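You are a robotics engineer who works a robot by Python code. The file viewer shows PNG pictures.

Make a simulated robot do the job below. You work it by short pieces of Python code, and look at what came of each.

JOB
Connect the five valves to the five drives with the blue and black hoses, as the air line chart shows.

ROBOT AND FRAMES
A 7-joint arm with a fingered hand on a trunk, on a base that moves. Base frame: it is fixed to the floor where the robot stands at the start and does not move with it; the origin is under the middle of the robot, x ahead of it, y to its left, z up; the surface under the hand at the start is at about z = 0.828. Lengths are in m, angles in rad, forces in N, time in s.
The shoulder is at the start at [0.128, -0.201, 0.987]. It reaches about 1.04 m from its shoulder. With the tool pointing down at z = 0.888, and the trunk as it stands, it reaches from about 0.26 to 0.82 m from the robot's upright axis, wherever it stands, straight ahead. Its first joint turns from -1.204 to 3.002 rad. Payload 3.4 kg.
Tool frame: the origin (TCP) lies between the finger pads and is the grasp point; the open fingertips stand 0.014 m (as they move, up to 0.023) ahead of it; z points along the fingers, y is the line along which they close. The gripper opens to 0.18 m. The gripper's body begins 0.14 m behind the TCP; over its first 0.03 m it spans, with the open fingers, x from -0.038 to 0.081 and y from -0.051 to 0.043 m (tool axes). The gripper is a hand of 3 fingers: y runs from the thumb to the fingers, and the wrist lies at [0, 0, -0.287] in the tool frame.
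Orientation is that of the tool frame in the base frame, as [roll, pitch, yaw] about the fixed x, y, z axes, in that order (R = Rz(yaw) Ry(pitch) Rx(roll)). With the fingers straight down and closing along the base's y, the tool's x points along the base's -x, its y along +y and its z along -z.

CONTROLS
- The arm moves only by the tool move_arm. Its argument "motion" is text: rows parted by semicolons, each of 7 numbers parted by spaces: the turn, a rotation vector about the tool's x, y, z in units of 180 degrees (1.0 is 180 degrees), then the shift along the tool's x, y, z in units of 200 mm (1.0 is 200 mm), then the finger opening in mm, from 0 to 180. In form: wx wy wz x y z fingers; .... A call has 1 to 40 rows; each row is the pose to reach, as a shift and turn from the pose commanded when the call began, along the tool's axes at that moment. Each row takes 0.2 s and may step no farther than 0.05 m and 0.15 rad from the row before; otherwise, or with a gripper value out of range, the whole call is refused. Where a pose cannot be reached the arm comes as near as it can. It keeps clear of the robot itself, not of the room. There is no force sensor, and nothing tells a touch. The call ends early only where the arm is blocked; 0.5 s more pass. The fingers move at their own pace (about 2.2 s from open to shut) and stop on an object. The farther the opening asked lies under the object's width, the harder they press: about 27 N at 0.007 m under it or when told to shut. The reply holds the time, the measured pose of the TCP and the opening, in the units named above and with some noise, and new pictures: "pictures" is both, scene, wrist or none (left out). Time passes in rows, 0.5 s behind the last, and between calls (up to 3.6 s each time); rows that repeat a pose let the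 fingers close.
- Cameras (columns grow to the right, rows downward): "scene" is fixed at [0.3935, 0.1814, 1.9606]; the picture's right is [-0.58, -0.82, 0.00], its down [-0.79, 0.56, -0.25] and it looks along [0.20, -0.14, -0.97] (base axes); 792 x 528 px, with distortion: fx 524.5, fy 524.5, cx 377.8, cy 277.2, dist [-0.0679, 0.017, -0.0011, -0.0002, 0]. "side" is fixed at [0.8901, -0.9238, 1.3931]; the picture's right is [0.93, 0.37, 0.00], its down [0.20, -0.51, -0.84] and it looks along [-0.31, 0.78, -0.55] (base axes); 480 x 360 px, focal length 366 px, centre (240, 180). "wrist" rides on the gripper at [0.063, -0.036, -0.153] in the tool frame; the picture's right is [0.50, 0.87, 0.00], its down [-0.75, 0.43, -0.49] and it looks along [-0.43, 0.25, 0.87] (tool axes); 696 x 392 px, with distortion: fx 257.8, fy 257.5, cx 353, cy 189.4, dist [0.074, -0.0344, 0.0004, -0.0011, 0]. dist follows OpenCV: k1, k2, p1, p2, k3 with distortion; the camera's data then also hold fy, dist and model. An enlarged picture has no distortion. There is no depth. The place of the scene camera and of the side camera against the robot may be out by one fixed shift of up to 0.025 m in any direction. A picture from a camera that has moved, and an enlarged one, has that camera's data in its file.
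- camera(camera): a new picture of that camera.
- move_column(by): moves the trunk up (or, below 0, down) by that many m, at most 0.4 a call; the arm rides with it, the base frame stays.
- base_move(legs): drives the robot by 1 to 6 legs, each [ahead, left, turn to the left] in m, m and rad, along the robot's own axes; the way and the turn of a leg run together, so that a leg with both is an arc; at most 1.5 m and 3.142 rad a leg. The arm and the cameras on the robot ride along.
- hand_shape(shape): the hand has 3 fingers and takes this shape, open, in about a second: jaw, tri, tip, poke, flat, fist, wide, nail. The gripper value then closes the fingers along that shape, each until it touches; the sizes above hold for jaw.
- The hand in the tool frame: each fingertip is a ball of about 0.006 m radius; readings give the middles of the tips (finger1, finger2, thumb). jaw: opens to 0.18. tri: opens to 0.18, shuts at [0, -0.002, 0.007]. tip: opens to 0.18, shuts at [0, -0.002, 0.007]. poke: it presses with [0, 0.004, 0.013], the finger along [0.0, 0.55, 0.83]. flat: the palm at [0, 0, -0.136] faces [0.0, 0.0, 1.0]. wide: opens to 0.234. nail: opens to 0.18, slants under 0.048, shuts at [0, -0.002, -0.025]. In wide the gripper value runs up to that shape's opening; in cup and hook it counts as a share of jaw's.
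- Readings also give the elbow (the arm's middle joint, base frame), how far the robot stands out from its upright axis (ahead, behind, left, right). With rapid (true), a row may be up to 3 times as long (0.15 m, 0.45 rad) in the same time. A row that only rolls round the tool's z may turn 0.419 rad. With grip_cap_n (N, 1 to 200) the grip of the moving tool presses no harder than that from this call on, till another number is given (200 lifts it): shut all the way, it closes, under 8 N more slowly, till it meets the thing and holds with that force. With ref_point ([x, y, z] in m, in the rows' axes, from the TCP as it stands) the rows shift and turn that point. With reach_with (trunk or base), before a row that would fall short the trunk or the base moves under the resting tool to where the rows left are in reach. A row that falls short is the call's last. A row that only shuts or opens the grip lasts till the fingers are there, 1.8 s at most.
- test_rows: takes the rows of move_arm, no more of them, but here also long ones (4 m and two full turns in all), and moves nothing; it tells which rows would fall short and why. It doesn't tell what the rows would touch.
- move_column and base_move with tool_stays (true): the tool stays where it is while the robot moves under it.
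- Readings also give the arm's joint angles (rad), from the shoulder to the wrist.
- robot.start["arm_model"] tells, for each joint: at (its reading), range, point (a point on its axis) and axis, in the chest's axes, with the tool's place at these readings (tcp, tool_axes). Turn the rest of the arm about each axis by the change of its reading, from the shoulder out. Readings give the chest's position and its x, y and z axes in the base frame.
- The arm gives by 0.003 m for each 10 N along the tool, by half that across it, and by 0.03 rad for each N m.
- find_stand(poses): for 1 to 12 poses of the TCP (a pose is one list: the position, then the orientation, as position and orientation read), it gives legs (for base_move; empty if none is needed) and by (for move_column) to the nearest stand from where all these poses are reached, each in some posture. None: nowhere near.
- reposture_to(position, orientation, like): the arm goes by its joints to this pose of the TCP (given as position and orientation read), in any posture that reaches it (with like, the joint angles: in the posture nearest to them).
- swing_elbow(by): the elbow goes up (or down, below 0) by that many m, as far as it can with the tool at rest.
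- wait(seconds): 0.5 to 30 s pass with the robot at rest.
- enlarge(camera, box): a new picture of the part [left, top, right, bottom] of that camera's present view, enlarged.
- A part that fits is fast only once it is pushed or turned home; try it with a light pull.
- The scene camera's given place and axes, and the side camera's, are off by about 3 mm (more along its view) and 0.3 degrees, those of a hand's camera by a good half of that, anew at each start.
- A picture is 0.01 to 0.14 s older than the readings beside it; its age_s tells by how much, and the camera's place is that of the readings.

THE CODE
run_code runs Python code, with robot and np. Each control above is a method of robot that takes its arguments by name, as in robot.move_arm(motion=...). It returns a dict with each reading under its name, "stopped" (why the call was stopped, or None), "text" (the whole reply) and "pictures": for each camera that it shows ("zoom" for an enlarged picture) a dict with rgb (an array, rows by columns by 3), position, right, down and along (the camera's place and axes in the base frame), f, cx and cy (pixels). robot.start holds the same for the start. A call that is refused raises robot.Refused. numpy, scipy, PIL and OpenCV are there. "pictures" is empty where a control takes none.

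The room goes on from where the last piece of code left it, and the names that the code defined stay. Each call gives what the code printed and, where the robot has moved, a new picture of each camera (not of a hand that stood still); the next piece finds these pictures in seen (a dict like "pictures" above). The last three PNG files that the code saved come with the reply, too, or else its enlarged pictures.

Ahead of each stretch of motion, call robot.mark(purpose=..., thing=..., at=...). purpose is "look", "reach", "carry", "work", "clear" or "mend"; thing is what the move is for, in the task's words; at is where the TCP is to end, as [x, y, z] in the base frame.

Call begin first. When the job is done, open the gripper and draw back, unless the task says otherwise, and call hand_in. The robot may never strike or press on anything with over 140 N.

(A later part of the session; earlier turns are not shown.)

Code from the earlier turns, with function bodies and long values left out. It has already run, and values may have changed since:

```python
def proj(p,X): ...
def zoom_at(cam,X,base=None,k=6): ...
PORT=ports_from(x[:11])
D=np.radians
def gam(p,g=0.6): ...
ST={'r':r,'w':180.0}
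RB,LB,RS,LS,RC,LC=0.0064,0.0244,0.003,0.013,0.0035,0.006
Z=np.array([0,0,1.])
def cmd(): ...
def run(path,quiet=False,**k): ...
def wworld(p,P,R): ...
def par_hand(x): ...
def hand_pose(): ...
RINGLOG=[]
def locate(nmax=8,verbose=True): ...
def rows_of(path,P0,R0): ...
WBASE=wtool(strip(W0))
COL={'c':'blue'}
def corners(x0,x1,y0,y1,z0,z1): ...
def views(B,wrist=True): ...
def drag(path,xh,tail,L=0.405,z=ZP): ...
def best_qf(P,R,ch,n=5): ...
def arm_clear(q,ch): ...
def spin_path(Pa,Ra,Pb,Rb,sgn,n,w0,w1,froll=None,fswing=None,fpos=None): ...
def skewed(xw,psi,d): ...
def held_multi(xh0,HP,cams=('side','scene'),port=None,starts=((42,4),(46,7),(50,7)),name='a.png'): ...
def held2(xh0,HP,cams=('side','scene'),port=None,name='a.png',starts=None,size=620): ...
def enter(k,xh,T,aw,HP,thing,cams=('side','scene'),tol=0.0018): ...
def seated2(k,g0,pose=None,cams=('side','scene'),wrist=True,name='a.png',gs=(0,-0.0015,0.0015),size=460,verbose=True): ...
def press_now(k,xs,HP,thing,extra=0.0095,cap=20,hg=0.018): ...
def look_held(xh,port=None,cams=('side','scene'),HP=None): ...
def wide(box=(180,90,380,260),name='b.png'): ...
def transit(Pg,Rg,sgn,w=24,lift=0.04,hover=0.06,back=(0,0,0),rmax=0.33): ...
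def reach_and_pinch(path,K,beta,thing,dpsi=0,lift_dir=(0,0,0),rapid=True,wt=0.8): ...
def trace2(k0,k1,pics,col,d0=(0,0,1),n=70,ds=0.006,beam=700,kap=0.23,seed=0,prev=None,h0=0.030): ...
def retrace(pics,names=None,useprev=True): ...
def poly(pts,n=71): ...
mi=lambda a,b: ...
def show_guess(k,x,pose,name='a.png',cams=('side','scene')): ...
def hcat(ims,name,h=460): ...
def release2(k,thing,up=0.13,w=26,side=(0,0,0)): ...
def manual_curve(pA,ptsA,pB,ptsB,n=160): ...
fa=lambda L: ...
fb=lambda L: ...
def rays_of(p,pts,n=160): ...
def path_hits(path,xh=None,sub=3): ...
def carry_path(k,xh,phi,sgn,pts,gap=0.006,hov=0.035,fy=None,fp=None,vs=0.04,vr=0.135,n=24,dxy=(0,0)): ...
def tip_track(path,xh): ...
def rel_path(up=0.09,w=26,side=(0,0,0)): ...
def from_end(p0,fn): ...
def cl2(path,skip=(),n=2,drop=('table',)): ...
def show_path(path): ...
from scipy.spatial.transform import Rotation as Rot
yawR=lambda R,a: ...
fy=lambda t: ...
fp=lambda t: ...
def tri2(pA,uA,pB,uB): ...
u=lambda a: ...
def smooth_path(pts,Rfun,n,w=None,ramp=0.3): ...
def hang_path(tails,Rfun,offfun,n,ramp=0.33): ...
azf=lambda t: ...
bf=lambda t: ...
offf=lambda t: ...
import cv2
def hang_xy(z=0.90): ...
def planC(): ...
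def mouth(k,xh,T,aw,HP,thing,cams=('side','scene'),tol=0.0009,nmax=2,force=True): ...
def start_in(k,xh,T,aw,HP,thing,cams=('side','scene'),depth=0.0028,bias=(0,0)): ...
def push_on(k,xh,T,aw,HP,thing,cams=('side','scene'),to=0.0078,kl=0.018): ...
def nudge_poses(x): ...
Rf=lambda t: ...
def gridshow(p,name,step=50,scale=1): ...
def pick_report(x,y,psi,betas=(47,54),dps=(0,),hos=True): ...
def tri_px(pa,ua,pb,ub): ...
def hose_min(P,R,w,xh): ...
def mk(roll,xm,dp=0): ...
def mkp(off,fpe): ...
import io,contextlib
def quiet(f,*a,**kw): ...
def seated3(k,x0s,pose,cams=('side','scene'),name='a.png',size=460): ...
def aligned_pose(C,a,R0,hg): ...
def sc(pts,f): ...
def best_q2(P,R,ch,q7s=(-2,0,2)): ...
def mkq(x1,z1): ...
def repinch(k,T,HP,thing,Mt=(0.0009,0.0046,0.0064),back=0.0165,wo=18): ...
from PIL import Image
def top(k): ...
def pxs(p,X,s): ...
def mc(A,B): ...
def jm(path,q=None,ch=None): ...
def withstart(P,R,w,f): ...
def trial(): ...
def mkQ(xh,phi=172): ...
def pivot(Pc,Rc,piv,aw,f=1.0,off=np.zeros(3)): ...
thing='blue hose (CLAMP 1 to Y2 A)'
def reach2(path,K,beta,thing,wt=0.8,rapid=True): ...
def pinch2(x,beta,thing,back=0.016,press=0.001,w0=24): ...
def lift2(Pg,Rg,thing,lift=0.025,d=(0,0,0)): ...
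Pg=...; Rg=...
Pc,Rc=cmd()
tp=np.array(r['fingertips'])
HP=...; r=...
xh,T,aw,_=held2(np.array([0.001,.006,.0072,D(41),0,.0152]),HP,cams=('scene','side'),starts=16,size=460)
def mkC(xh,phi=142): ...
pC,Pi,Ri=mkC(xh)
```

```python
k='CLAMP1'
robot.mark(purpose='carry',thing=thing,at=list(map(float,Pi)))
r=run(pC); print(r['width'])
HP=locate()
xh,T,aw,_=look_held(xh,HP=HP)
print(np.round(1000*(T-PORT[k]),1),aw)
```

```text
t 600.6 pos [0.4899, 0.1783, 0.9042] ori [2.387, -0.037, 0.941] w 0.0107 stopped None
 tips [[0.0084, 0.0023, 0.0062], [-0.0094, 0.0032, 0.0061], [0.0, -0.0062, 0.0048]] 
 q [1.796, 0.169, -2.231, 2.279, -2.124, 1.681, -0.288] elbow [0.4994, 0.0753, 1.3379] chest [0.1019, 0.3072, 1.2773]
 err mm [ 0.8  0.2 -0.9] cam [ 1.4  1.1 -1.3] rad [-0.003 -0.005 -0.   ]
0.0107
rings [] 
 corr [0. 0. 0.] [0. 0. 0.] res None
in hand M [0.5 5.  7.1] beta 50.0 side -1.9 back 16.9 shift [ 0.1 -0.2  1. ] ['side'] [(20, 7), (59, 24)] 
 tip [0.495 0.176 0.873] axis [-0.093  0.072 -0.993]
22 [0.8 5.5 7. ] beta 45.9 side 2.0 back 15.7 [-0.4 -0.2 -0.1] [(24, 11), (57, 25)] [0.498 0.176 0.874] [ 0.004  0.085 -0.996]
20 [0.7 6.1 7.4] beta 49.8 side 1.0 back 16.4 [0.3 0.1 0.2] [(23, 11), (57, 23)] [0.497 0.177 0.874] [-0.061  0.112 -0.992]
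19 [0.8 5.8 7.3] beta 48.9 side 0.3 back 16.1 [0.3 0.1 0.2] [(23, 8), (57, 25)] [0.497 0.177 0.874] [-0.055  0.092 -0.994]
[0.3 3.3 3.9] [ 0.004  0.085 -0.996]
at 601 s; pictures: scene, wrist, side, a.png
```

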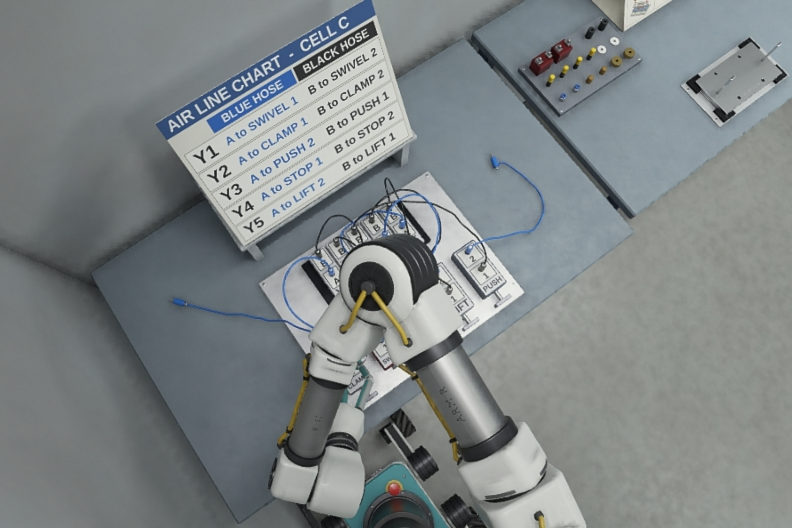

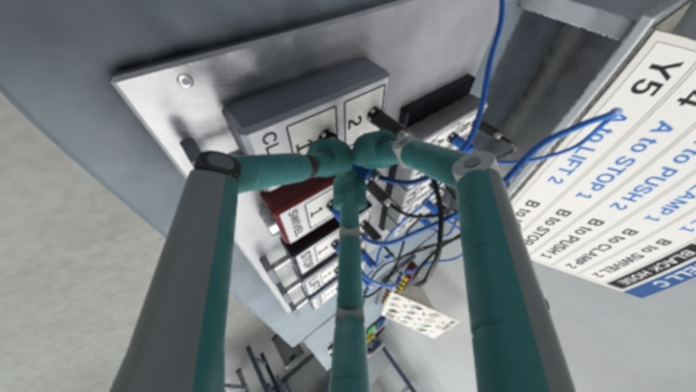

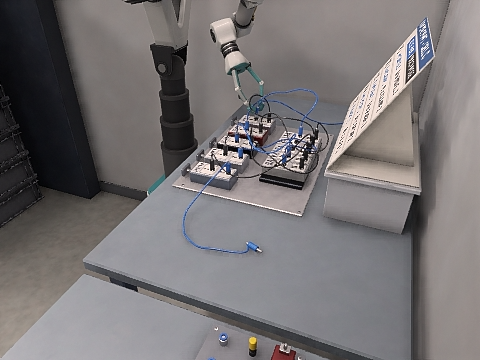

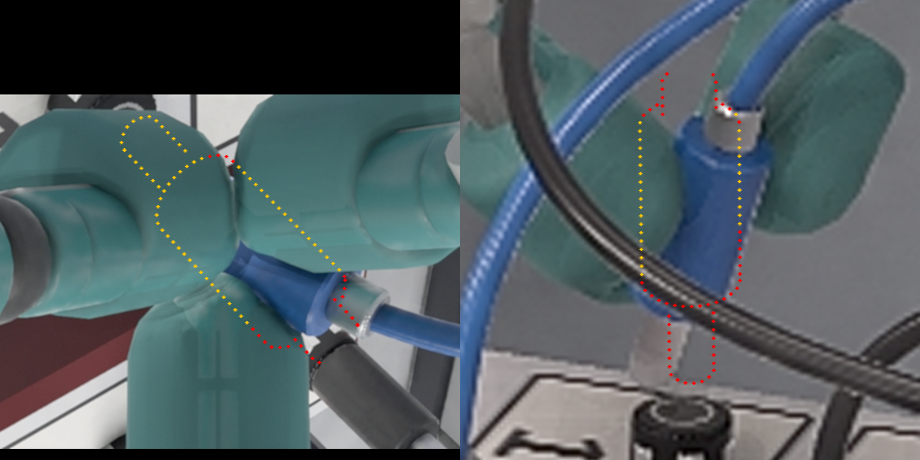

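```python
best=None
for b in (58,66):
  for s in (-18,-8):
    for M in ((0.001,0.006,0.0085),(0.002,0.005,0.0095)):
        buf=io.StringIO()
        with contextlib.redirect_stdout(buf): o=held2(np.array([*M,D(b),D(s),0.0155]),HP,cams=('side',),starts=6,size=460,name=None)
        l=buf.getvalue().splitlines()[0]; sc_=int(l.split()[0]); print(b,s,l)
        if best is None or sc_>best[0]: best=(sc_,o)
xh,T,aw,_=held2(best[1][0],HP,cams=('side',),starts=12,size=620)
print(np.round(1000*(T-PORT[k]),1),aw)
```

```text
58 -18 23 [0.9 6.3 9. ] beta 60.4 side -14.7 back 16.8 [0.3 0.1 0.3] [(13, 7), (63, 28)] [0.489 0.173 0.874] [-0.36  -0.01  -0.933]
58 -18 33 [2.5 5.2 9.9] beta 57.7 side -16.0 back 15.6 [-0.4 -0.2  0. ] [(16, 10), (60, 33)] [0.491 0.173 0.874] [-0.336 -0.054 -0.94 ]
58 -8 43 [1.1 6.4 8.7] beta 58.2 side -7.8 back 15.6 [0.6 0.3 0.1] [(20, 14), (59, 37)] [0.492 0.175 0.875] [-0.266  0.069 -0.961]
58 -8 47 [1.4 5.6 9.8] beta 60.2 side -8.4 back 16.1 [0.2 0.  0.3] [(18, 12), (60, 42)] [0.491 0.176 0.873] [-0.299  0.081 -0.951]
66 -18 23 [0.9 6.6 8.7] beta 70.2 side -14.6 back 15.2 [0.6 0.3 0.3] [(17, 11), (59, 24)] [0.486 0.175 0.878] [-0.484  0.08  -0.871]
66 -18 18 [1.9 5.2 9.6] beta 67.0 side -16.5 back 15.6 [-0.7 -0.4 -0.1] [(15, 7), (60, 24)] [0.486 0.175 0.875] [-0.46   0.023 -0.888]
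66 -8 28 [1.5 6.8 9.2] beta 65.2 side -7.9 back 15.5 [0.2 0.1 0.1] [(21, 10), (58, 30)] [0.49  0.177 0.876] [-0.36   0.135 -0.923]
66 -8 33 [1.7 4.8 9.3] beta 66.9 side -6.1 back 15.6 [ 0.8  0.5 -0. ] [(18, 11), (54, 31)] [0.489 0.18  0.875] [-0.365  0.177 -0.914]
52 [ 1.   7.2 10.3] beta 58.8 side -9.7 back 15.7 [-0.3 -0.3  0.4] [(18, 10), (66, 49)] [0.493 0.173 0.874] [-0.292  0.048 -0.955]
49 [ 1.4  5.9 10. ] beta 59.7 side -8.5 back 16.4 [ 0.2  0.1 -0. ] [(18, 11), (61, 45)] [0.492 0.175 0.873] [-0.293  0.073 -0.953]
49 [1.3 5.8 9.9] beta 59.7 side -8.7 back 16.3 [0.2 0.1 0.1] [(18, 12), (61, 44)] [0.492 0.175 0.873] [-0.295  0.071 -0.953]
[-5.1  0.4  3.8] [-0.292  0.048 -0.955]
at 601 s; pictures: a.png
```

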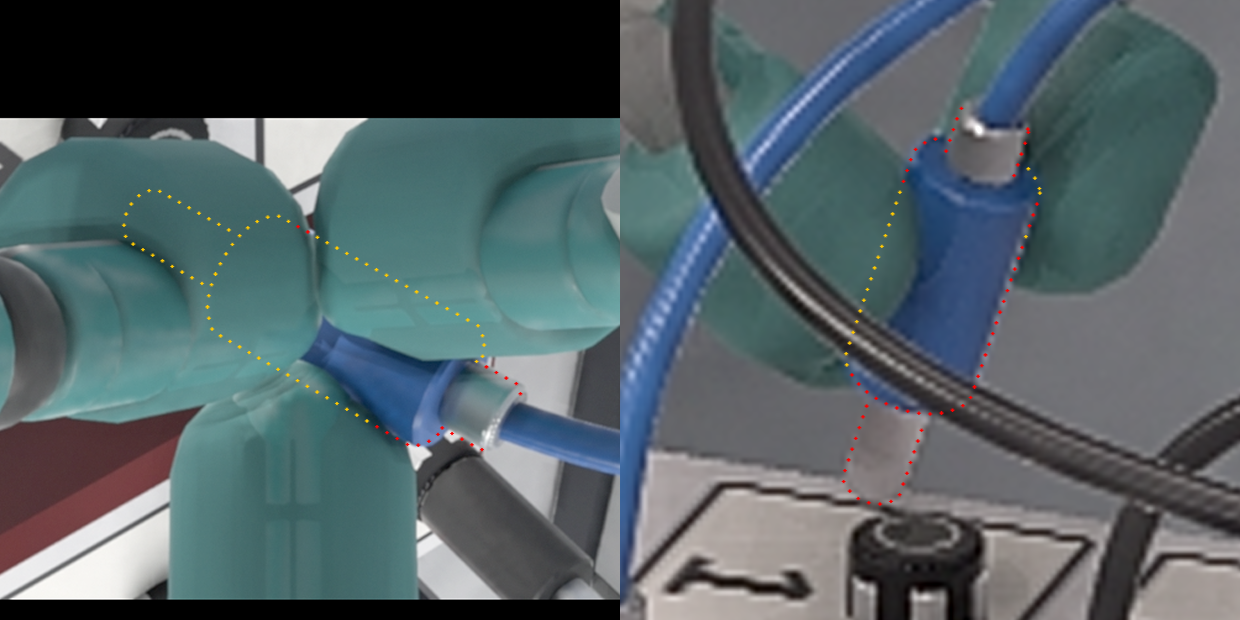

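```python
Pc,Rc=cmd(); w=ST['w']; off=HP[0]-Pc; print(off*1000)
xm=np.array([0.0012,0.0065,0.0101,D(59.3),D(-9),0.016]); C,a=par_hand(xm); Tm=HP[0]+HP[1]@(C+a*LS); print(1000*(Tm-PORT[k]),HP[1]@a)
T=(T+np.array([0.4922,0.1748,0.8735]))/2 if False else T
def upright_path(T,aw,f,goal,n=3,yaw=0):
    Pc,Rc=cmd(); rv=np.cross(aw,-Z); rv=rv/np.linalg.norm(rv)*np.arcsin(np.linalg.norm(rv))*f; out=[]
    for i in range(1,n+1):
        s=i/n; Rr=Rot.from_rotvec(Z*yaw*s).as_matrix()@Rot.from_rotvec(rv*s).as_matrix()
        Tn=T+(goal-T)*np.array([s,s,s*s]); out.append((Tn+Rr@(Pc+off-T)-off,Rr@Rc,ST['w']))
    return out
for yaw in (0,-12,12):
    p=upright_path(T,aw,0.9,PORT[k]+Z*0.002,n=4,yaw=D(yaw)); pe=p+[(p[-1][0]-Z*0.008,p[-1][1],9)]; print('yaw',yaw); show_path(p[-1:]); jm(pe); path_hits(pe); print(cl2(pe,skip=(k,),n=4,drop=())); print(robot.test_rows(motion=rows_of(pe,*cmd()))['text'])
```

```text
[ 1.317  0.524 -0.754]
[-5.501  1.532  3.412] [-0.292  0.063 -0.954]
yaw 0
0 [0.486 0.179 0.901] az 145 tilt 57 9
min margins [1.18 0.29 0.16 0.22 0.66 0.16 2.79] err 0.0001 max dq 0.11
hose hits: []
[('CLAMP', 12), ('CLAMP2', 32), ('board', 46), ('SWIVEL', 53)]
every row is in reach
fingertips at the last pose, as now bent (base frame): [[0.496, 0.182, 0.893], [0.487, 0.168, 0.892], [0.488, 0.179, 0.886]]
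yaw -12
0 [0.488 0.181 0.901] az 133 tilt 57 9
min margins [1.18 0.29 0.21 0.26 0.75 0.18 2.81] err 0.0 max dq 0.11
hose hits: []
[('CLAMP', 13), ('CLAMP2', 31), ('board', 46), ('table', 54)]
every row is in reach
fingertips at the last pose, as now bent (base frame): [[0.498, 0.182, 0.893], [0.486, 0.17, 0.892], [0.489, 0.181, 0.886]]
yaw 12
0 [0.485 0.177 0.901] az 157 tilt 57 9
min margins [1.17 0.31 0.08 0.12 0.45 0.13 2.77] err 0.0001 max dq 0.09
hose hits: []
[('CLAMP', 12), ('CLAMP2', 32), ('board', 46), ('SWIVEL', 51)]
every row is in reach
fingertips at the last pose, as now bent (base frame): [[0.494, 0.182, 0.893], [0.488, 0.166, 0.892], [0.486, 0.177, 0.886]]
at 601 s; pictures: scene, wrist, side
```

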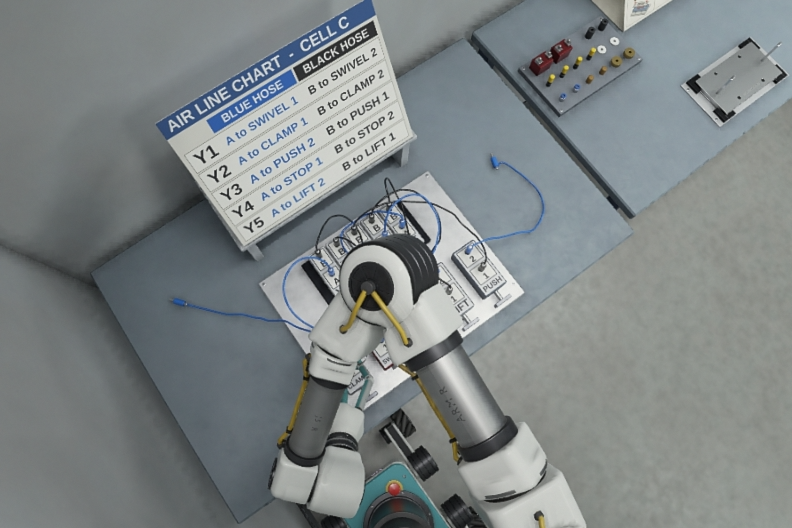

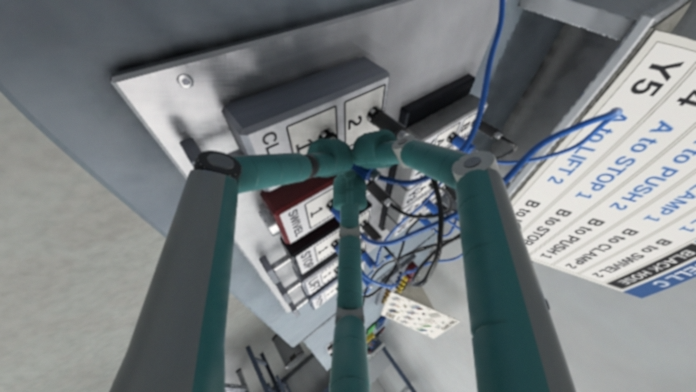

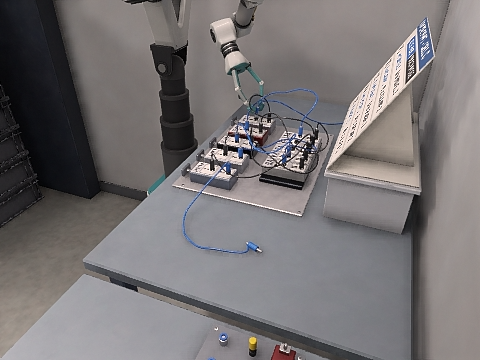

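```python
def ringview(k,HP,size=600,rr=(0.0031,0.0056)):
    P,R=HP; p=wworld(zoom_at('wrist',PORT[k],wworld(WBASE,P,R)),P,R); im=np.ascontiguousarray(gam(p,0.6))
    th=np.linspace(0,2*np.pi,40)
    for r_ in rr:
        for u_ in proj(p,PORT[k]+np.c_[np.cos(th),np.sin(th),0*th]*r_): cv2.circle(im,(int(round(u_[0])),int(round(u_[1]))),1,(255,0,0),-1)
    return im,p
im,pw=ringview(k,HP); Image.fromarray(cv2.resize(im,None,fx=2,fy=2,interpolation=cv2.INTER_CUBIC)).save('b.png')
COL['c']='black'; x=seated2('CLAMP2',0.0,pose=HP,cams=(),name='a.png'); COL['c']='blue'
```

```text
CLAMP2 gap mm -0.3 tilt [-0.039  0.034] off [0.4 0.4] [] [(30, 23)] others [(21, np.float64(-0.3)), (21, np.float64(-0.1)), (20, np.float64(-1.1)), (20, np.float64(-2.3))]
at 601 s; pictures: b.png, a.png
```

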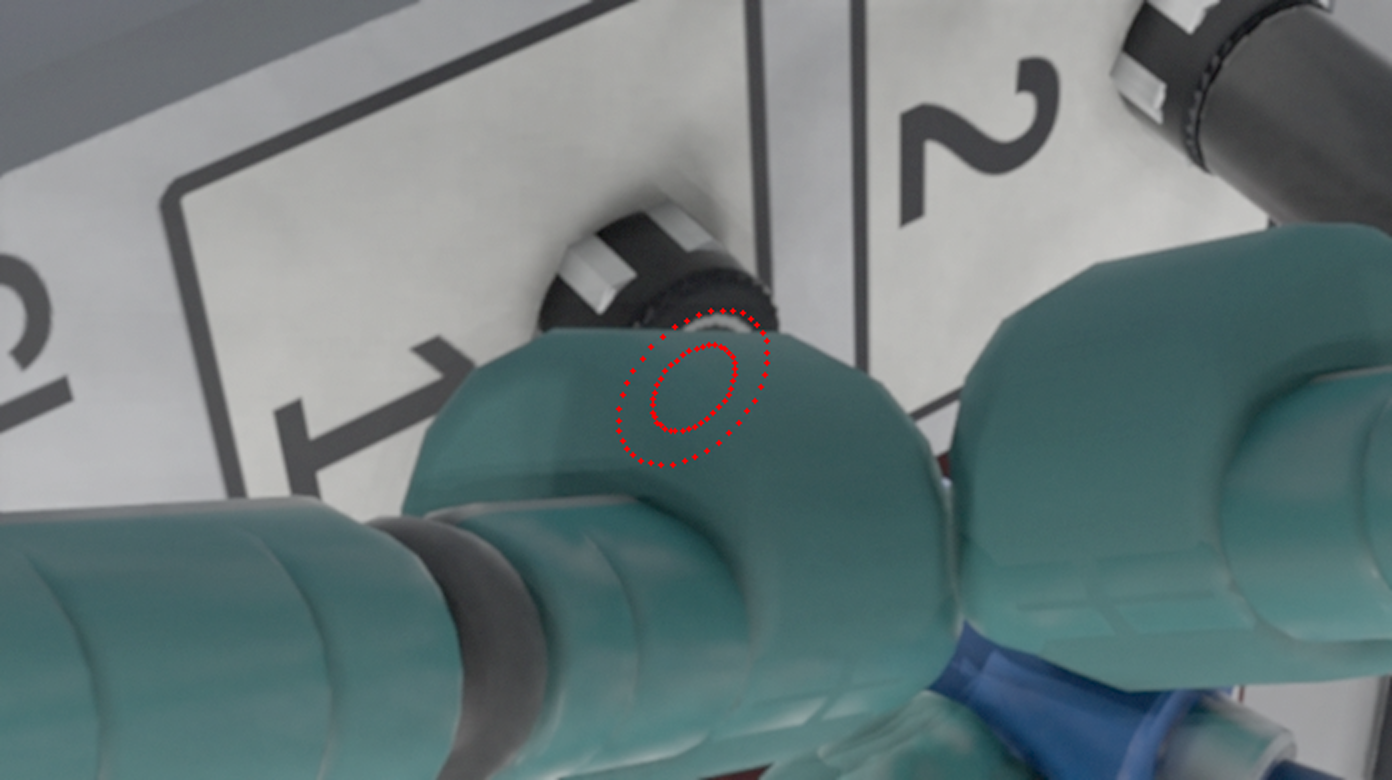

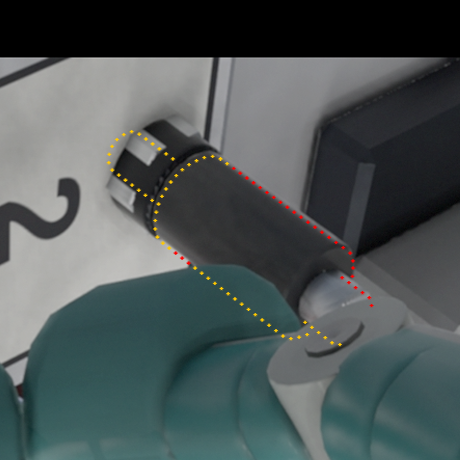

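```python
dist=np.linalg.norm(PORT[k]-pw['position']); print(pw['f']/dist/1000*2,'px/mm',pw['right'],pw['down'],pw['along'])
print([(o[0],np.round(o[4]*1000,1)) for o in RINGLOG[-3][2]])
corr=(np.array(pw['down'])*1.0-np.array(pw['right'])*0.1)*0.001
HPc=(HP[0]+corr,HP[1]); print(corr*1000)
im,_=ringview(k,HPc,rr=(0.004,0.006)); Image.fromarray(cv2.resize(im,None,fx=2,fy=2,interpolation=cv2.INTER_CUBIC)[150:550,450:950]).resize((1000,800)).save('b.png')
xh,T,aw,_=held2(xm,HPc,cams=('side',),starts=20,size=620)
print(np.round(1000*(T-PORT[k]),1),aw)
```

```text
15.804339353629466 px/mm [0.792 0.014 0.61 ] [-0.474 -0.617  0.629] [ 0.385 -0.787 -0.482]
[('Y3A', array([0.5, 0.8, 0. ]))]
[-0.553 -0.618  0.568]
61 [ 0.8  8.6 10.9] beta 58.1 side -10.3 back 16.1 [-0.1 -0.2  0.4] [(20, 16), (71, 52)] [0.493 0.172 0.875] [-0.288  0.033 -0.957]
56 [ 1.   8.  10.8] beta 59.1 side -9.1 back 16.2 [-0.  -0.1  0.4] [(19, 13), (72, 51)] [0.493 0.173 0.875] [-0.291  0.061 -0.955]
51 [ 1.1  7.6 10.5] beta 54.9 side -9.9 back 15.9 [-0.5 -0.4  0.2] [(21, 12), (70, 48)] [0.494 0.172 0.874] [-0.242  0.008 -0.97 ]
[-4.5 -1.6  4.4] [-0.288  0.033 -0.957]
at 601 s; pictures: b.png, a.png
```

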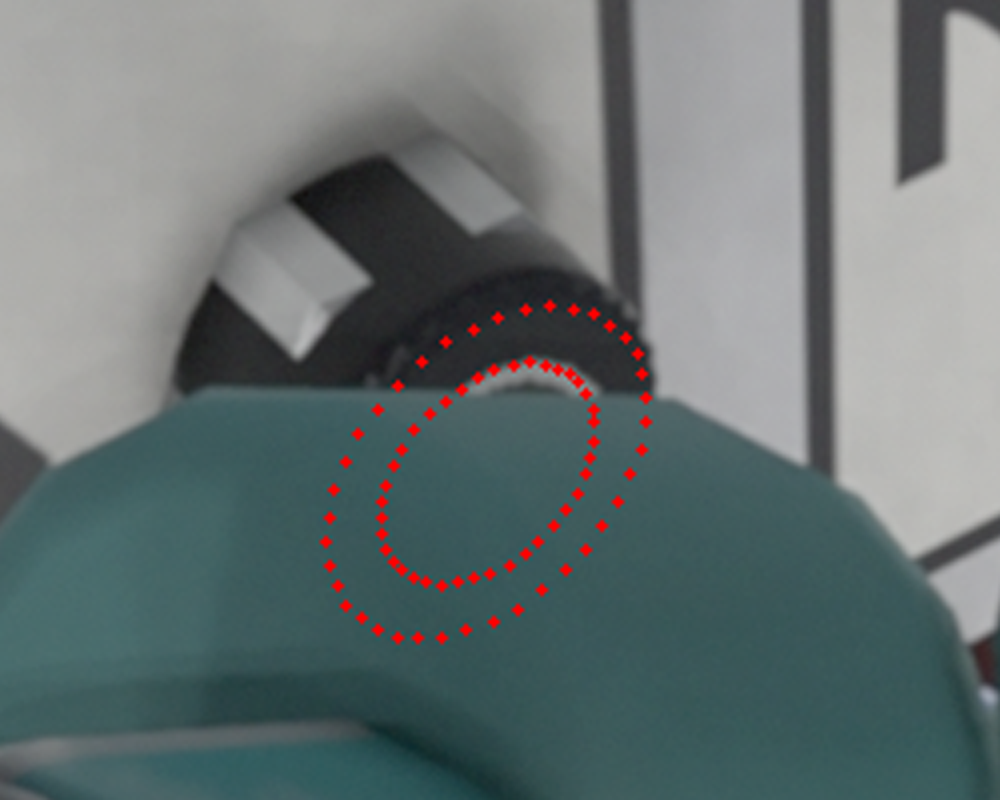

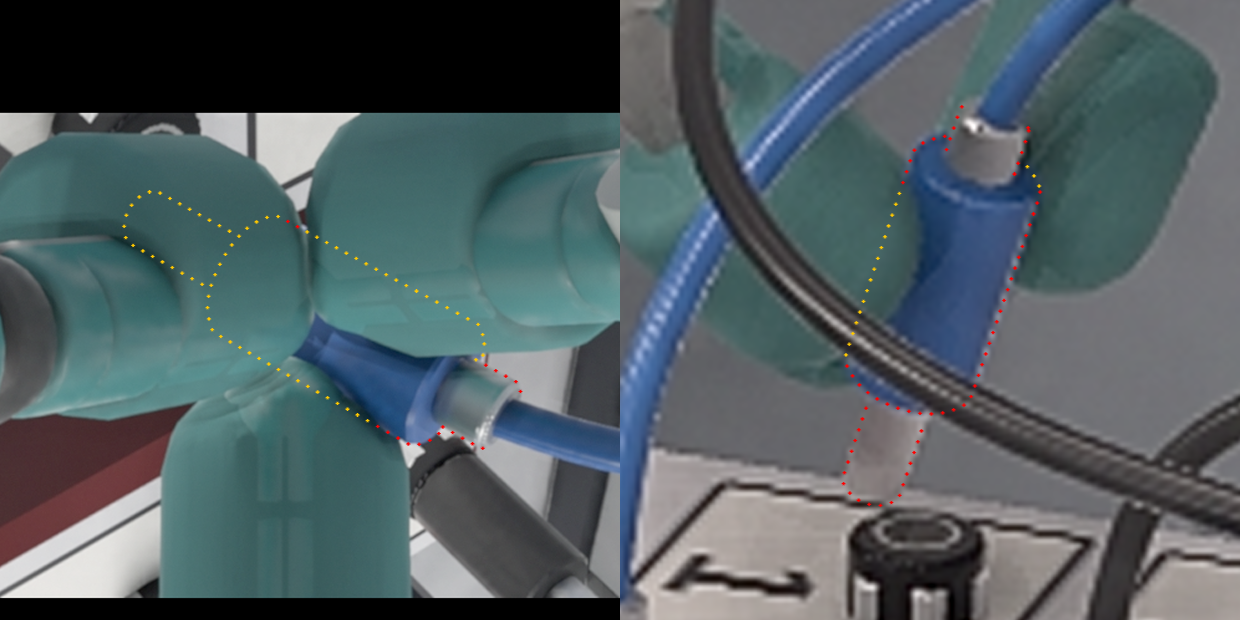

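```python
HP=HPc; off=HP[0]-cmd()[0]
T=PORT[k]+np.array([-0.0052,-0.0003,0.0039]); aw=np.array([-0.29,0.052,-0.955]); aw/=np.linalg.norm(aw)
p=upright_path(T,aw,0.92,PORT[k]+Z*0.0024,n=4,yaw=D(-10))
robot.mark(purpose='work',thing=thing,at=list(map(float,p[-1][0]-Z*0.008)))
r=run(p); print(r['width'])
HP=locate()
xh,T,aw,_=held2(np.array([0.001,0.0072,0.0104,D(59),D(-9),0.016]),HP,cams=('side','scene'),starts=20,size=520)
print(np.round(1000*(T-PORT[k]),1),aw)
```

```text
t 602.0 pos [0.4883, 0.1822, 0.9014] ori [2.142, -0.148, 0.791] w 0.0108 stopped None
 tips [[0.0084, 0.0023, 0.0062], [-0.0094, 0.0032, 0.0061], [0.0, -0.0062, 0.0048]] 
 q [1.686, -0.084, -2.323, 2.126, -2.066, 1.888, 0.061] elbow [0.502, 0.1661, 1.2957] chest [0.0995, 0.3073, 1.2816]
 err mm [ 0.7  0.6 -0.1] cam [0.2 0.9 0.6] rad [-0.005  0.004  0.   ]
0.0108
rings [] 
 corr [0. 0. 0.] [0. 0. 0.] res None
64 [ 1.3  8.2 11. ] beta 60.3 side -10.6 back 16.1 [-1.1 -0.6  0.3] [(20, 15), (70, 55)] [0.496 0.173 0.874] [-0.062  0.01  -0.998]
63 [ 1.3  8.3 11.1] beta 60.8 side -10.3 back 16.1 [-1.1 -0.6  0.3] [(19, 15), (70, 54)] [0.496 0.174 0.874] [-0.065  0.02  -0.998]
62 [ 1.3  8.3 11.1] beta 59.8 side -10.7 back 16.1 [-1.1 -0.6  0.3] [(19, 12), (70, 56)] [0.496 0.173 0.874] [-0.058  0.003 -0.998]
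[-1.3  0.2  3.3] [-0.062  0.01  -0.998]
at 602 s; pictures: scene, wrist, side, a.png
```

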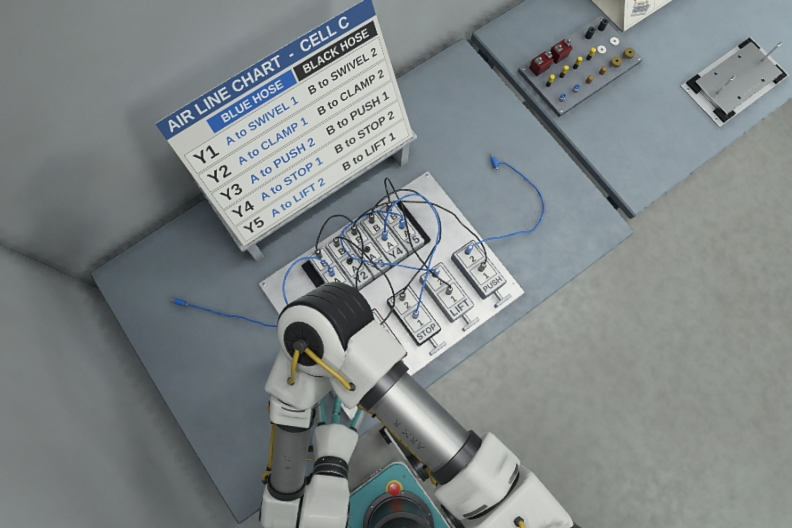

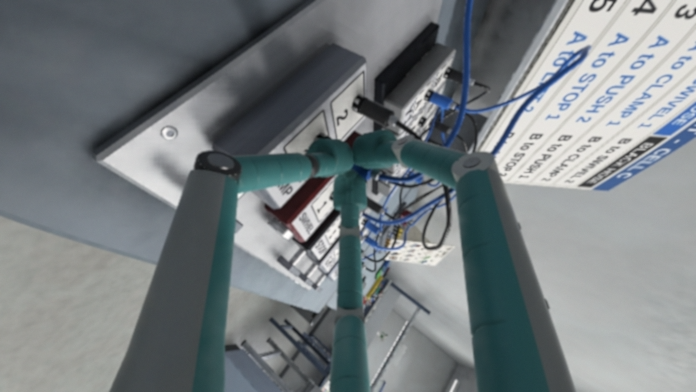

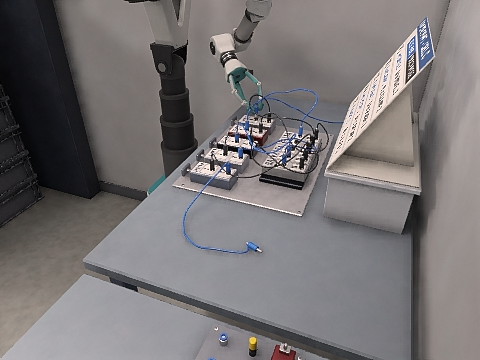

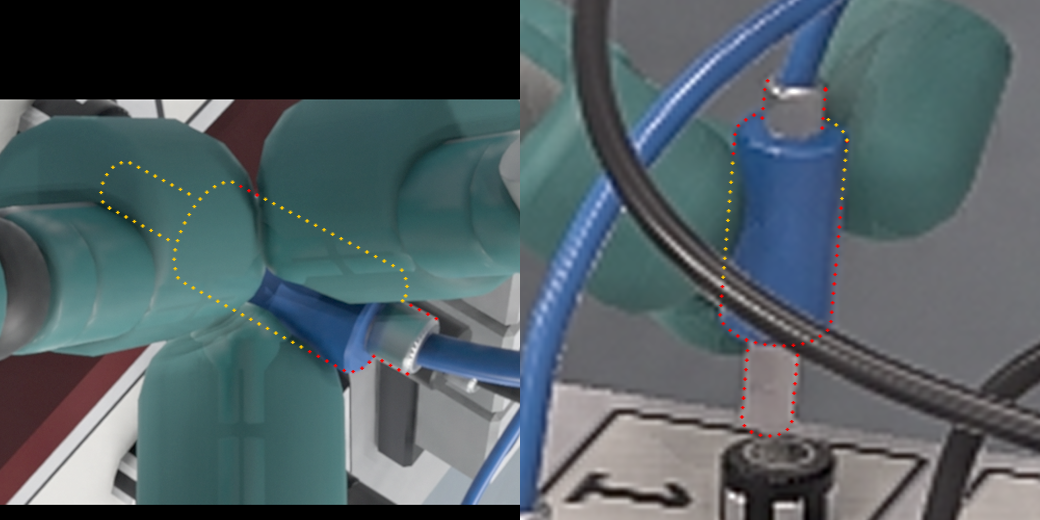

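```python
Pc,Rc=cmd(); e=T-PORT[k]+np.array([-0.0002,0,0]); w=ST['w']; ST['free_off']=(HP[0]-Pc,HP[1]@Rc.T)
P1=Pc-np.r_[e[:2],0.0012]; P2=Pc-np.r_[e[:2],e[2]+0.0026]
robot.mark(purpose='work',thing=thing,at=list(map(float,P2)))
r=run([(P1,Rc,w),(P1*0.67+P2*0.33,Rc,w),(P1*0.33+P2*0.67,Rc,w),(P2,Rc,w)]); print(r['width'])
HP=locate()
xh,T,aw,_=held2(xh,HP,cams=('side',),starts=16,size=520,port=k)
print(np.round(1000*(T-PORT[k]),1),aw)
```

```text
t 603.1 pos [0.4882, 0.1812, 0.8964] ori [2.142, -0.148, 0.792] w 0.0109 stopped None
 tips [[0.0084, 0.0023, 0.0062], [-0.0087, 0.0046, 0.0056], [0.0, -0.0062, 0.0048]] 
 q [1.679, -0.084, -2.332, 2.115, -2.079, 1.881, 0.058] elbow [0.4987, 0.1715, 1.2916] chest [0.0993, 0.3072, 1.2816]
 err mm [-0.9 -0.2  0.8] cam [-0.2 -0.8  0.6] rad [-0.005  0.004  0.001]
0.0109
rings [] 
 corr [0. 0. 0.] [0. 0. 0.] res None
57 [ 1.2  9.2 11.7] beta 62.9 side -9.8 back 16.5 [ 0.4 -0.2  0.6] [(17, 12), (61, 50)] [0.497 0.173 0.869] [-0.086  0.051 -0.995]
56 [ 1.1  9.2 11.7] beta 62.2 side -10.3 back 16.5 [ 0.4 -0.2  0.6] [(17, 12), (61, 49)] [0.497 0.172 0.869] [-0.083  0.037 -0.996]
56 [ 1.2  9.1 11.6] beta 62.3 side -10.2 back 16.4 [ 0.3 -0.2  0.6] [(17, 13), (62, 48)] [0.497 0.172 0.869] [-0.083  0.039 -0.996]
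[-0.2 -0.5 -1.8] [-0.086  0.051 -0.995]
at 603 s; pictures: scene, wrist, side, a.png
```

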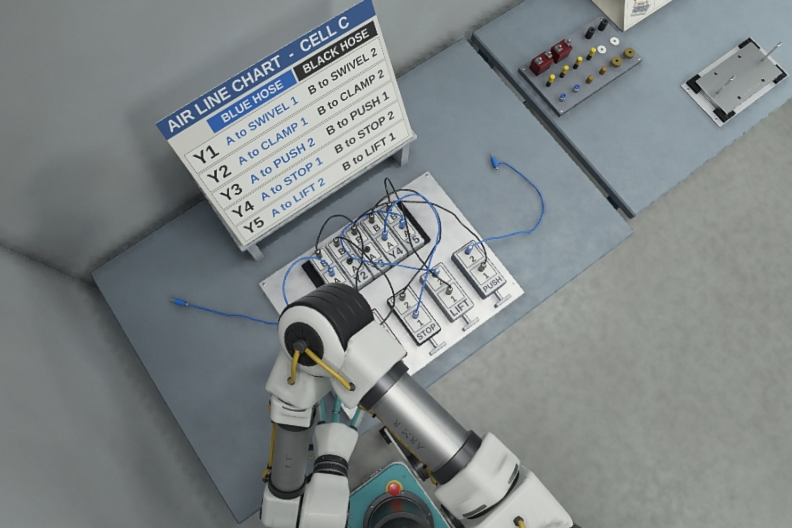

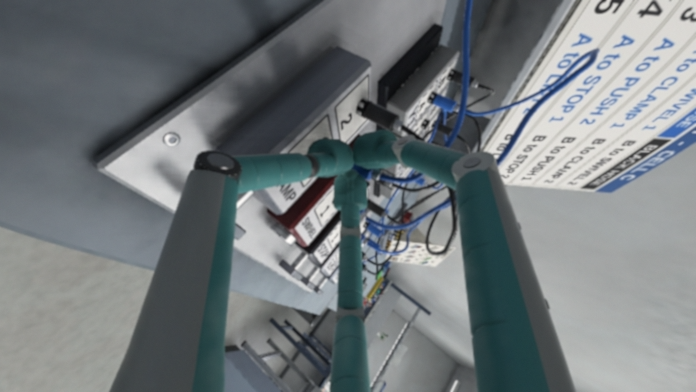

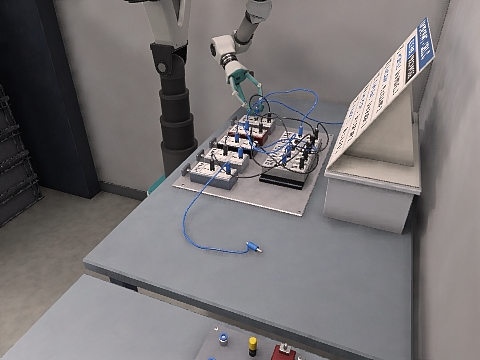

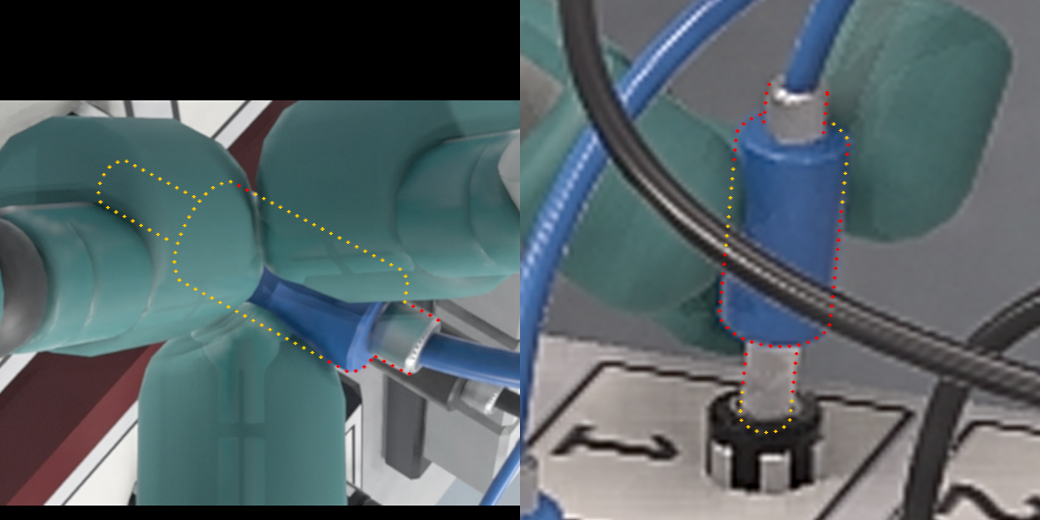

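```python
Pc,Rc=cmd()
path=[(Pc+np.array(d),Rc,w) for d in ((-0.0002,0.0001,-0.0016),(-0.0004,0.0002,-0.0032),(-0.0004,0.0002,-0.0048))]
robot.mark(purpose='work',thing=thing,at=list(map(float,path[-1][0])))
r=run(path); print(r['width'])
HP=locate()
xs=seated3(k,[(g,tx,0.03,0,0) for g in (0.006,0.0075,0.009) for tx in (-0.12,-0.05)],HP,cams=('side',),size=520)
```

```text
t 604.3 pos [0.4885, 0.1809, 0.8922] ori [2.139, -0.15, 0.791] w 0.0112 stopped None
 tips [[0.0092, 0.0027, 0.0061], [-0.0091, 0.0055, 0.0058], [0.0, -0.0062, 0.0048]] 
 q [1.667, -0.089, -2.34, 2.107, -2.084, 1.881, 0.063] elbow [0.4977, 0.172, 1.2889] chest [0.0991, 0.3073, 1.2816]
 err mm [-0.2 -0.7  1.4] cam [-0.1 -0.7  0.3] rad [-0.006 -0.    -0.   ]
0.0112
rings [] 
 corr [0. 0. 0.] [0. 0. 0.] res None
CLAMP1 gap mm 9.4 tilt [-0.086  0.07 ] off [ 0.4 -0.4] ['side'] [(67, 47), (22, 18)] others [(58, [0.009, -0.086, 0.07]), (46, [0.008, -0.072, -0.03]), (45, [0.009, -0.089, 0.068]), (44, [0.008, -0.076, -0.025])]
at 604 s; pictures: scene, wrist, side, a.png
```

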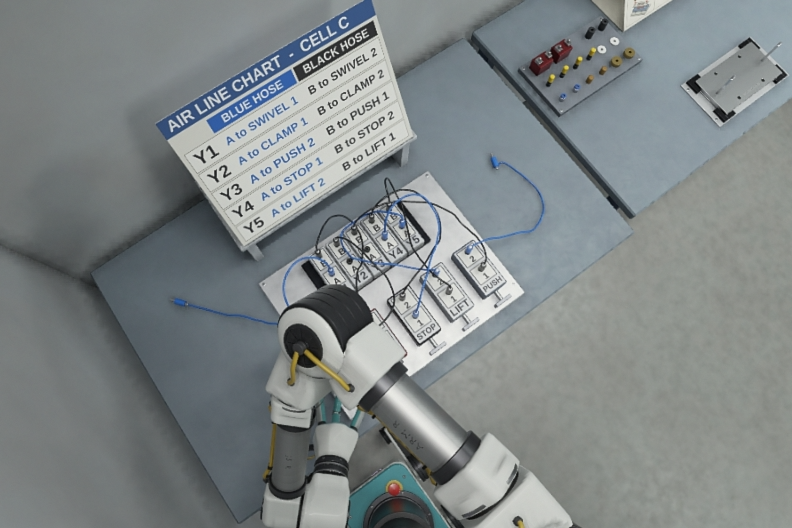

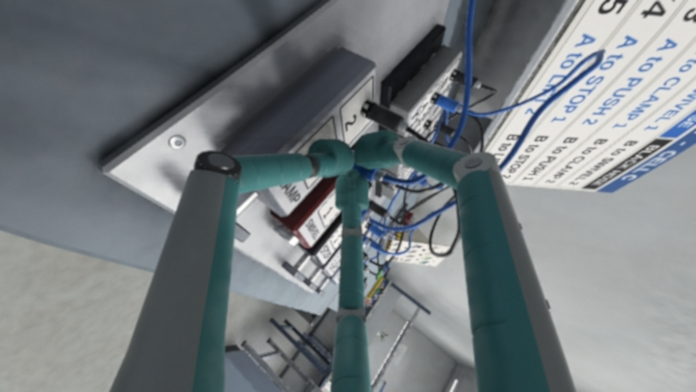

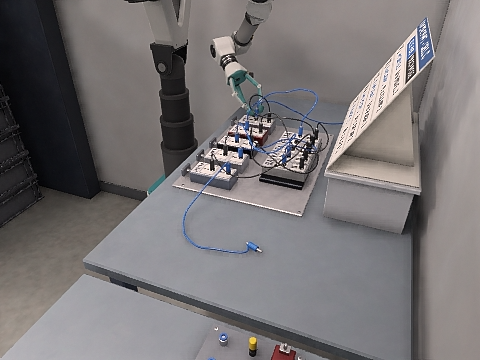

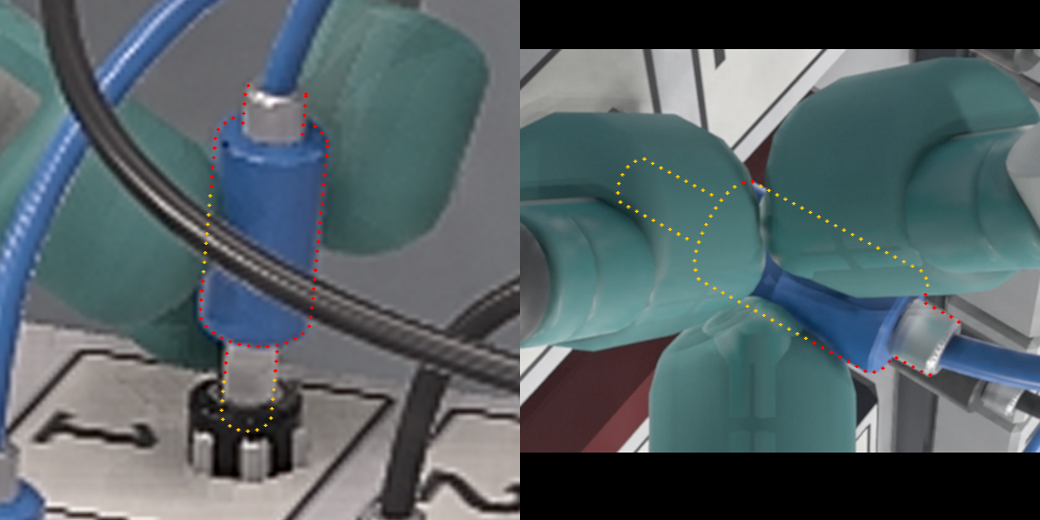

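```python
Pc,Rc=cmd(); off=ST['free_off'][0]; print(off*1000,(HP[0]-Pc)*1000)
aw=np.array([-0.086,0.06,-1]); aw/=np.linalg.norm(aw)
piv=PORT[k]-Z*0.0015
for f in (0.6,0.9):
    P1,R1=pivot(Pc+Z*0.0008,Rc,piv,aw,f/2,off); P2,R2=pivot(Pc+Z*0.0008,Rc,piv,aw,f,off)
    path=[(P1,R1,w),(P2,R2,w),(P2-Z*0.002,R2,w),(P2-Z*0.004,R2,w)]
    print((P2-Pc)*1000); show_path(path); jm(path); path_hits(path); print(cl2(path,skip=(k,),n=5,drop=())); print(robot.test_rows(motion=rows_of(path,*cmd()))['text'])
```

```text
[0.406 0.614 0.499] [-0.157 -0.848  1.276]
[-1.17   0.816 -0.01 ]
0 [0.488 0.182 0.891] az 136 tilt 59 9
1 [0.488 0.182 0.891] az 136 tilt 61 9
2 [0.488 0.182 0.889] az 136 tilt 61 9
3 [0.488 0.182 0.887] az 136 tilt 61 9
min margins [1.29 0.24 0.16 0.43 0.79 0.13 2.88] err 0.0 max dq 0.03
hose hits: []
[('CLAMP', 4), ('CLAMP2', 33), ('board', 36), ('table', 43), ('SWIVEL', 53)]
every row is in reach
fingertips at the last pose, as now bent (base frame): [[0.498, 0.184, 0.888], [0.487, 0.17, 0.887], [0.489, 0.182, 0.879]]
[-1.739  1.213 -0.448]
0 [0.488 0.182 0.891] az 136 tilt 60 9
1 [0.487 0.183 0.89 ] az 136 tilt 63 9
2 [0.487 0.183 0.888] az 136 tilt 63 9
3 [0.487 0.183 0.886] az 136 tilt 63 9
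min margins [1.3  0.21 0.15 0.43 0.79 0.1  2.86] err 0.0 max dq 0.04
hose hits: []
[('CLAMP', 3), ('CLAMP2', 33), ('board', 34), ('table', 40), ('SWIVEL', 53)]
every row is in reach
fingertips at the last pose, as now bent (base frame): [[0.498, 0.184, 0.888], [0.486, 0.171, 0.887], [0.489, 0.182, 0.879]]
at 604 s; pictures: scene, wrist, side
```

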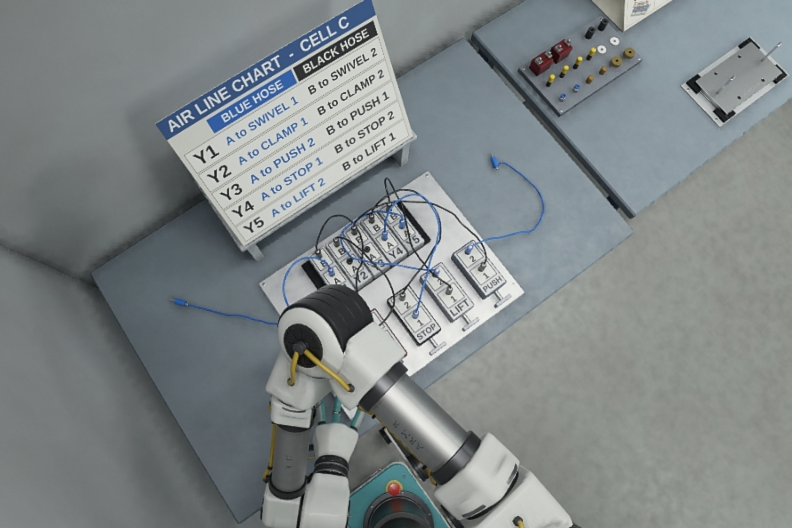

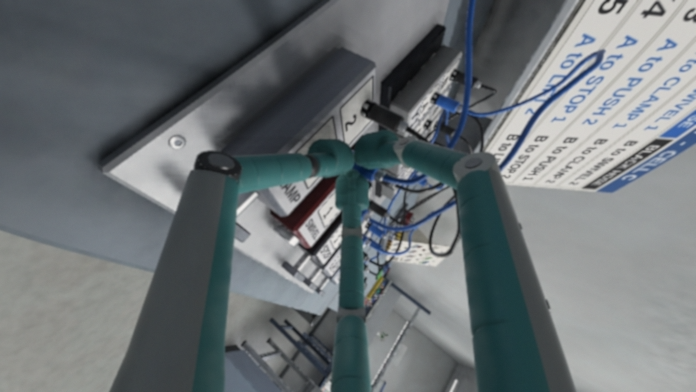

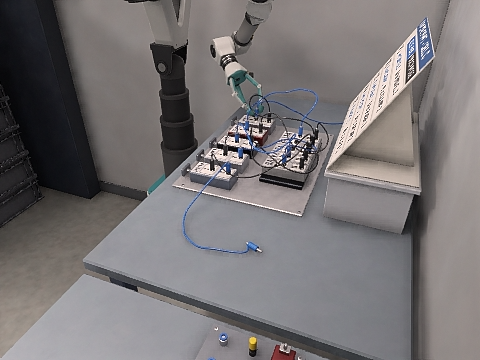

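```python
f=0.85
P1,R1=pivot(Pc+Z*0.0008,Rc,piv,aw,f/2,off); P2,R2=pivot(Pc+Z*0.0008,Rc,piv,aw,f,off)
path=[(P1,R1,w),(P2,R2,w),(P2-Z*0.0018,R2,w),(P2-Z*0.0036,R2,w)]
robot.mark(purpose='work',thing=thing,at=list(map(float,path[-1][0])))
r=run(path); print(r['width'])
HP=locate()
xs=seated3(k,[(g,tx,ty,0,0) for g in (0.006,0.0075,0.009) for tx,ty in ((-0.09,0.06),(-0.02,0.02))],HP,cams=('side',),size=520)
```

```text
t 605.4 pos [0.4873, 0.1809, 0.8895] ori [2.05, -0.167, 0.805] w 0.0112 stopped None
 tips [[0.0092, 0.0027, 0.0061], [-0.0082, 0.0051, 0.0056], [0.0, -0.0062, 0.0048]] 
 q [1.613, -0.152, -2.384, 2.058, -2.093, 1.958, 0.119] elbow [0.4967, 0.1948, 1.2659] chest [0.099, 0.3074, 1.2816]
 err mm [ 0.3 -1.8  2.7] cam [ 0.7 -1.1  0.9] rad [-0.004 -0.002 -0.   ]
0.0112
rings [] 
 corr [0. 0. 0.] [0. 0. 0.] res None
CLAMP1 gap mm 8.5 tilt [-0.039  0.016] off [ 0.2 -0.9] ['side'] [(61, 51), (22, 17)] others [(64, [0.009, -0.039, 0.016]), (60, [0.008, -0.036, 0.023]), (58, [0.008, -0.04, 0.021]), (42, [0.008, -0.026, -0.036])]
at 606 s; pictures: scene, wrist, side, a.png
```

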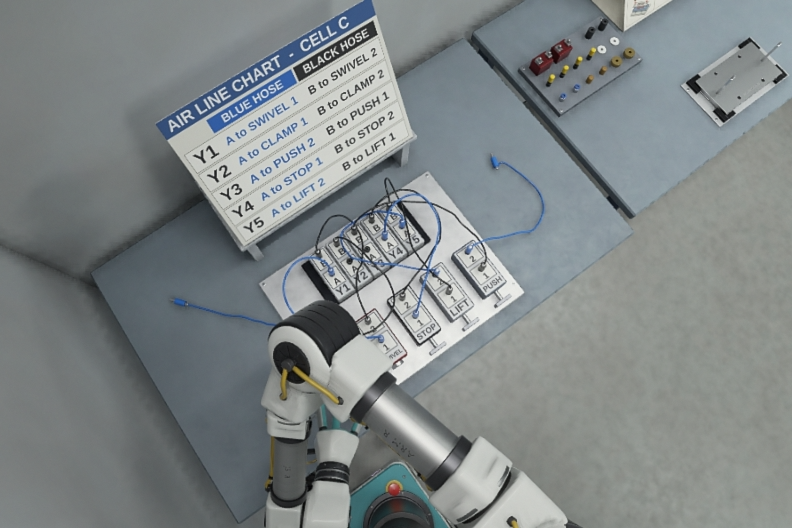

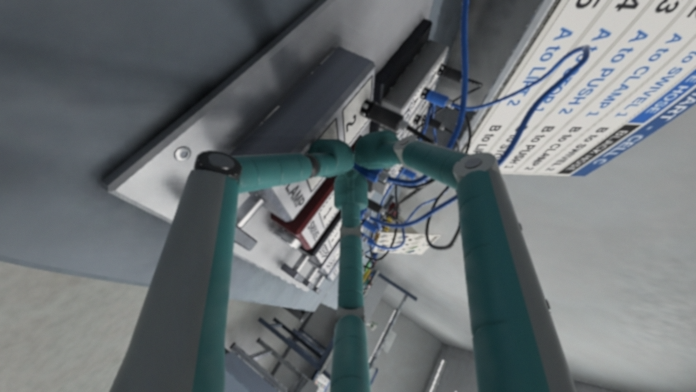

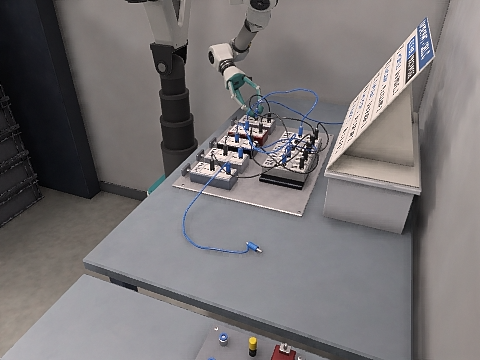

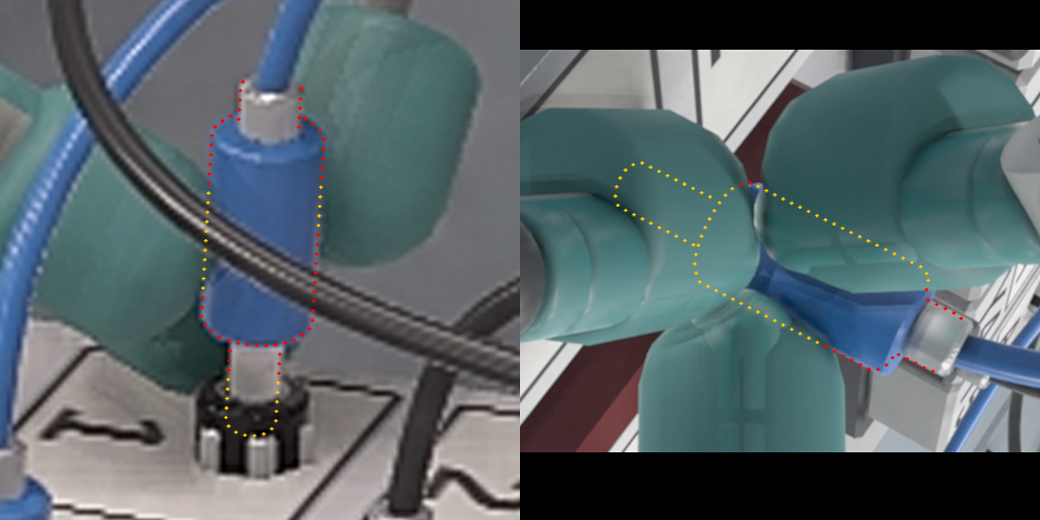

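```python
pics=views(corners(0.47,0.72,0.15,0.36,0.82,1.0),wrist=True)
gridshow(pics[0],'a.png',scale=1.2); gridshow(pics[1],'b.png',scale=2.2)
Kt=None
Image.fromarray(cv2.resize(gam(seen['wrist'],0.8),None,fx=2,fy=2,interpolation=cv2.INTER_CUBIC)).save('c.png')
```

```text
at 606 s; pictures: a.png, b.png, c.png
```

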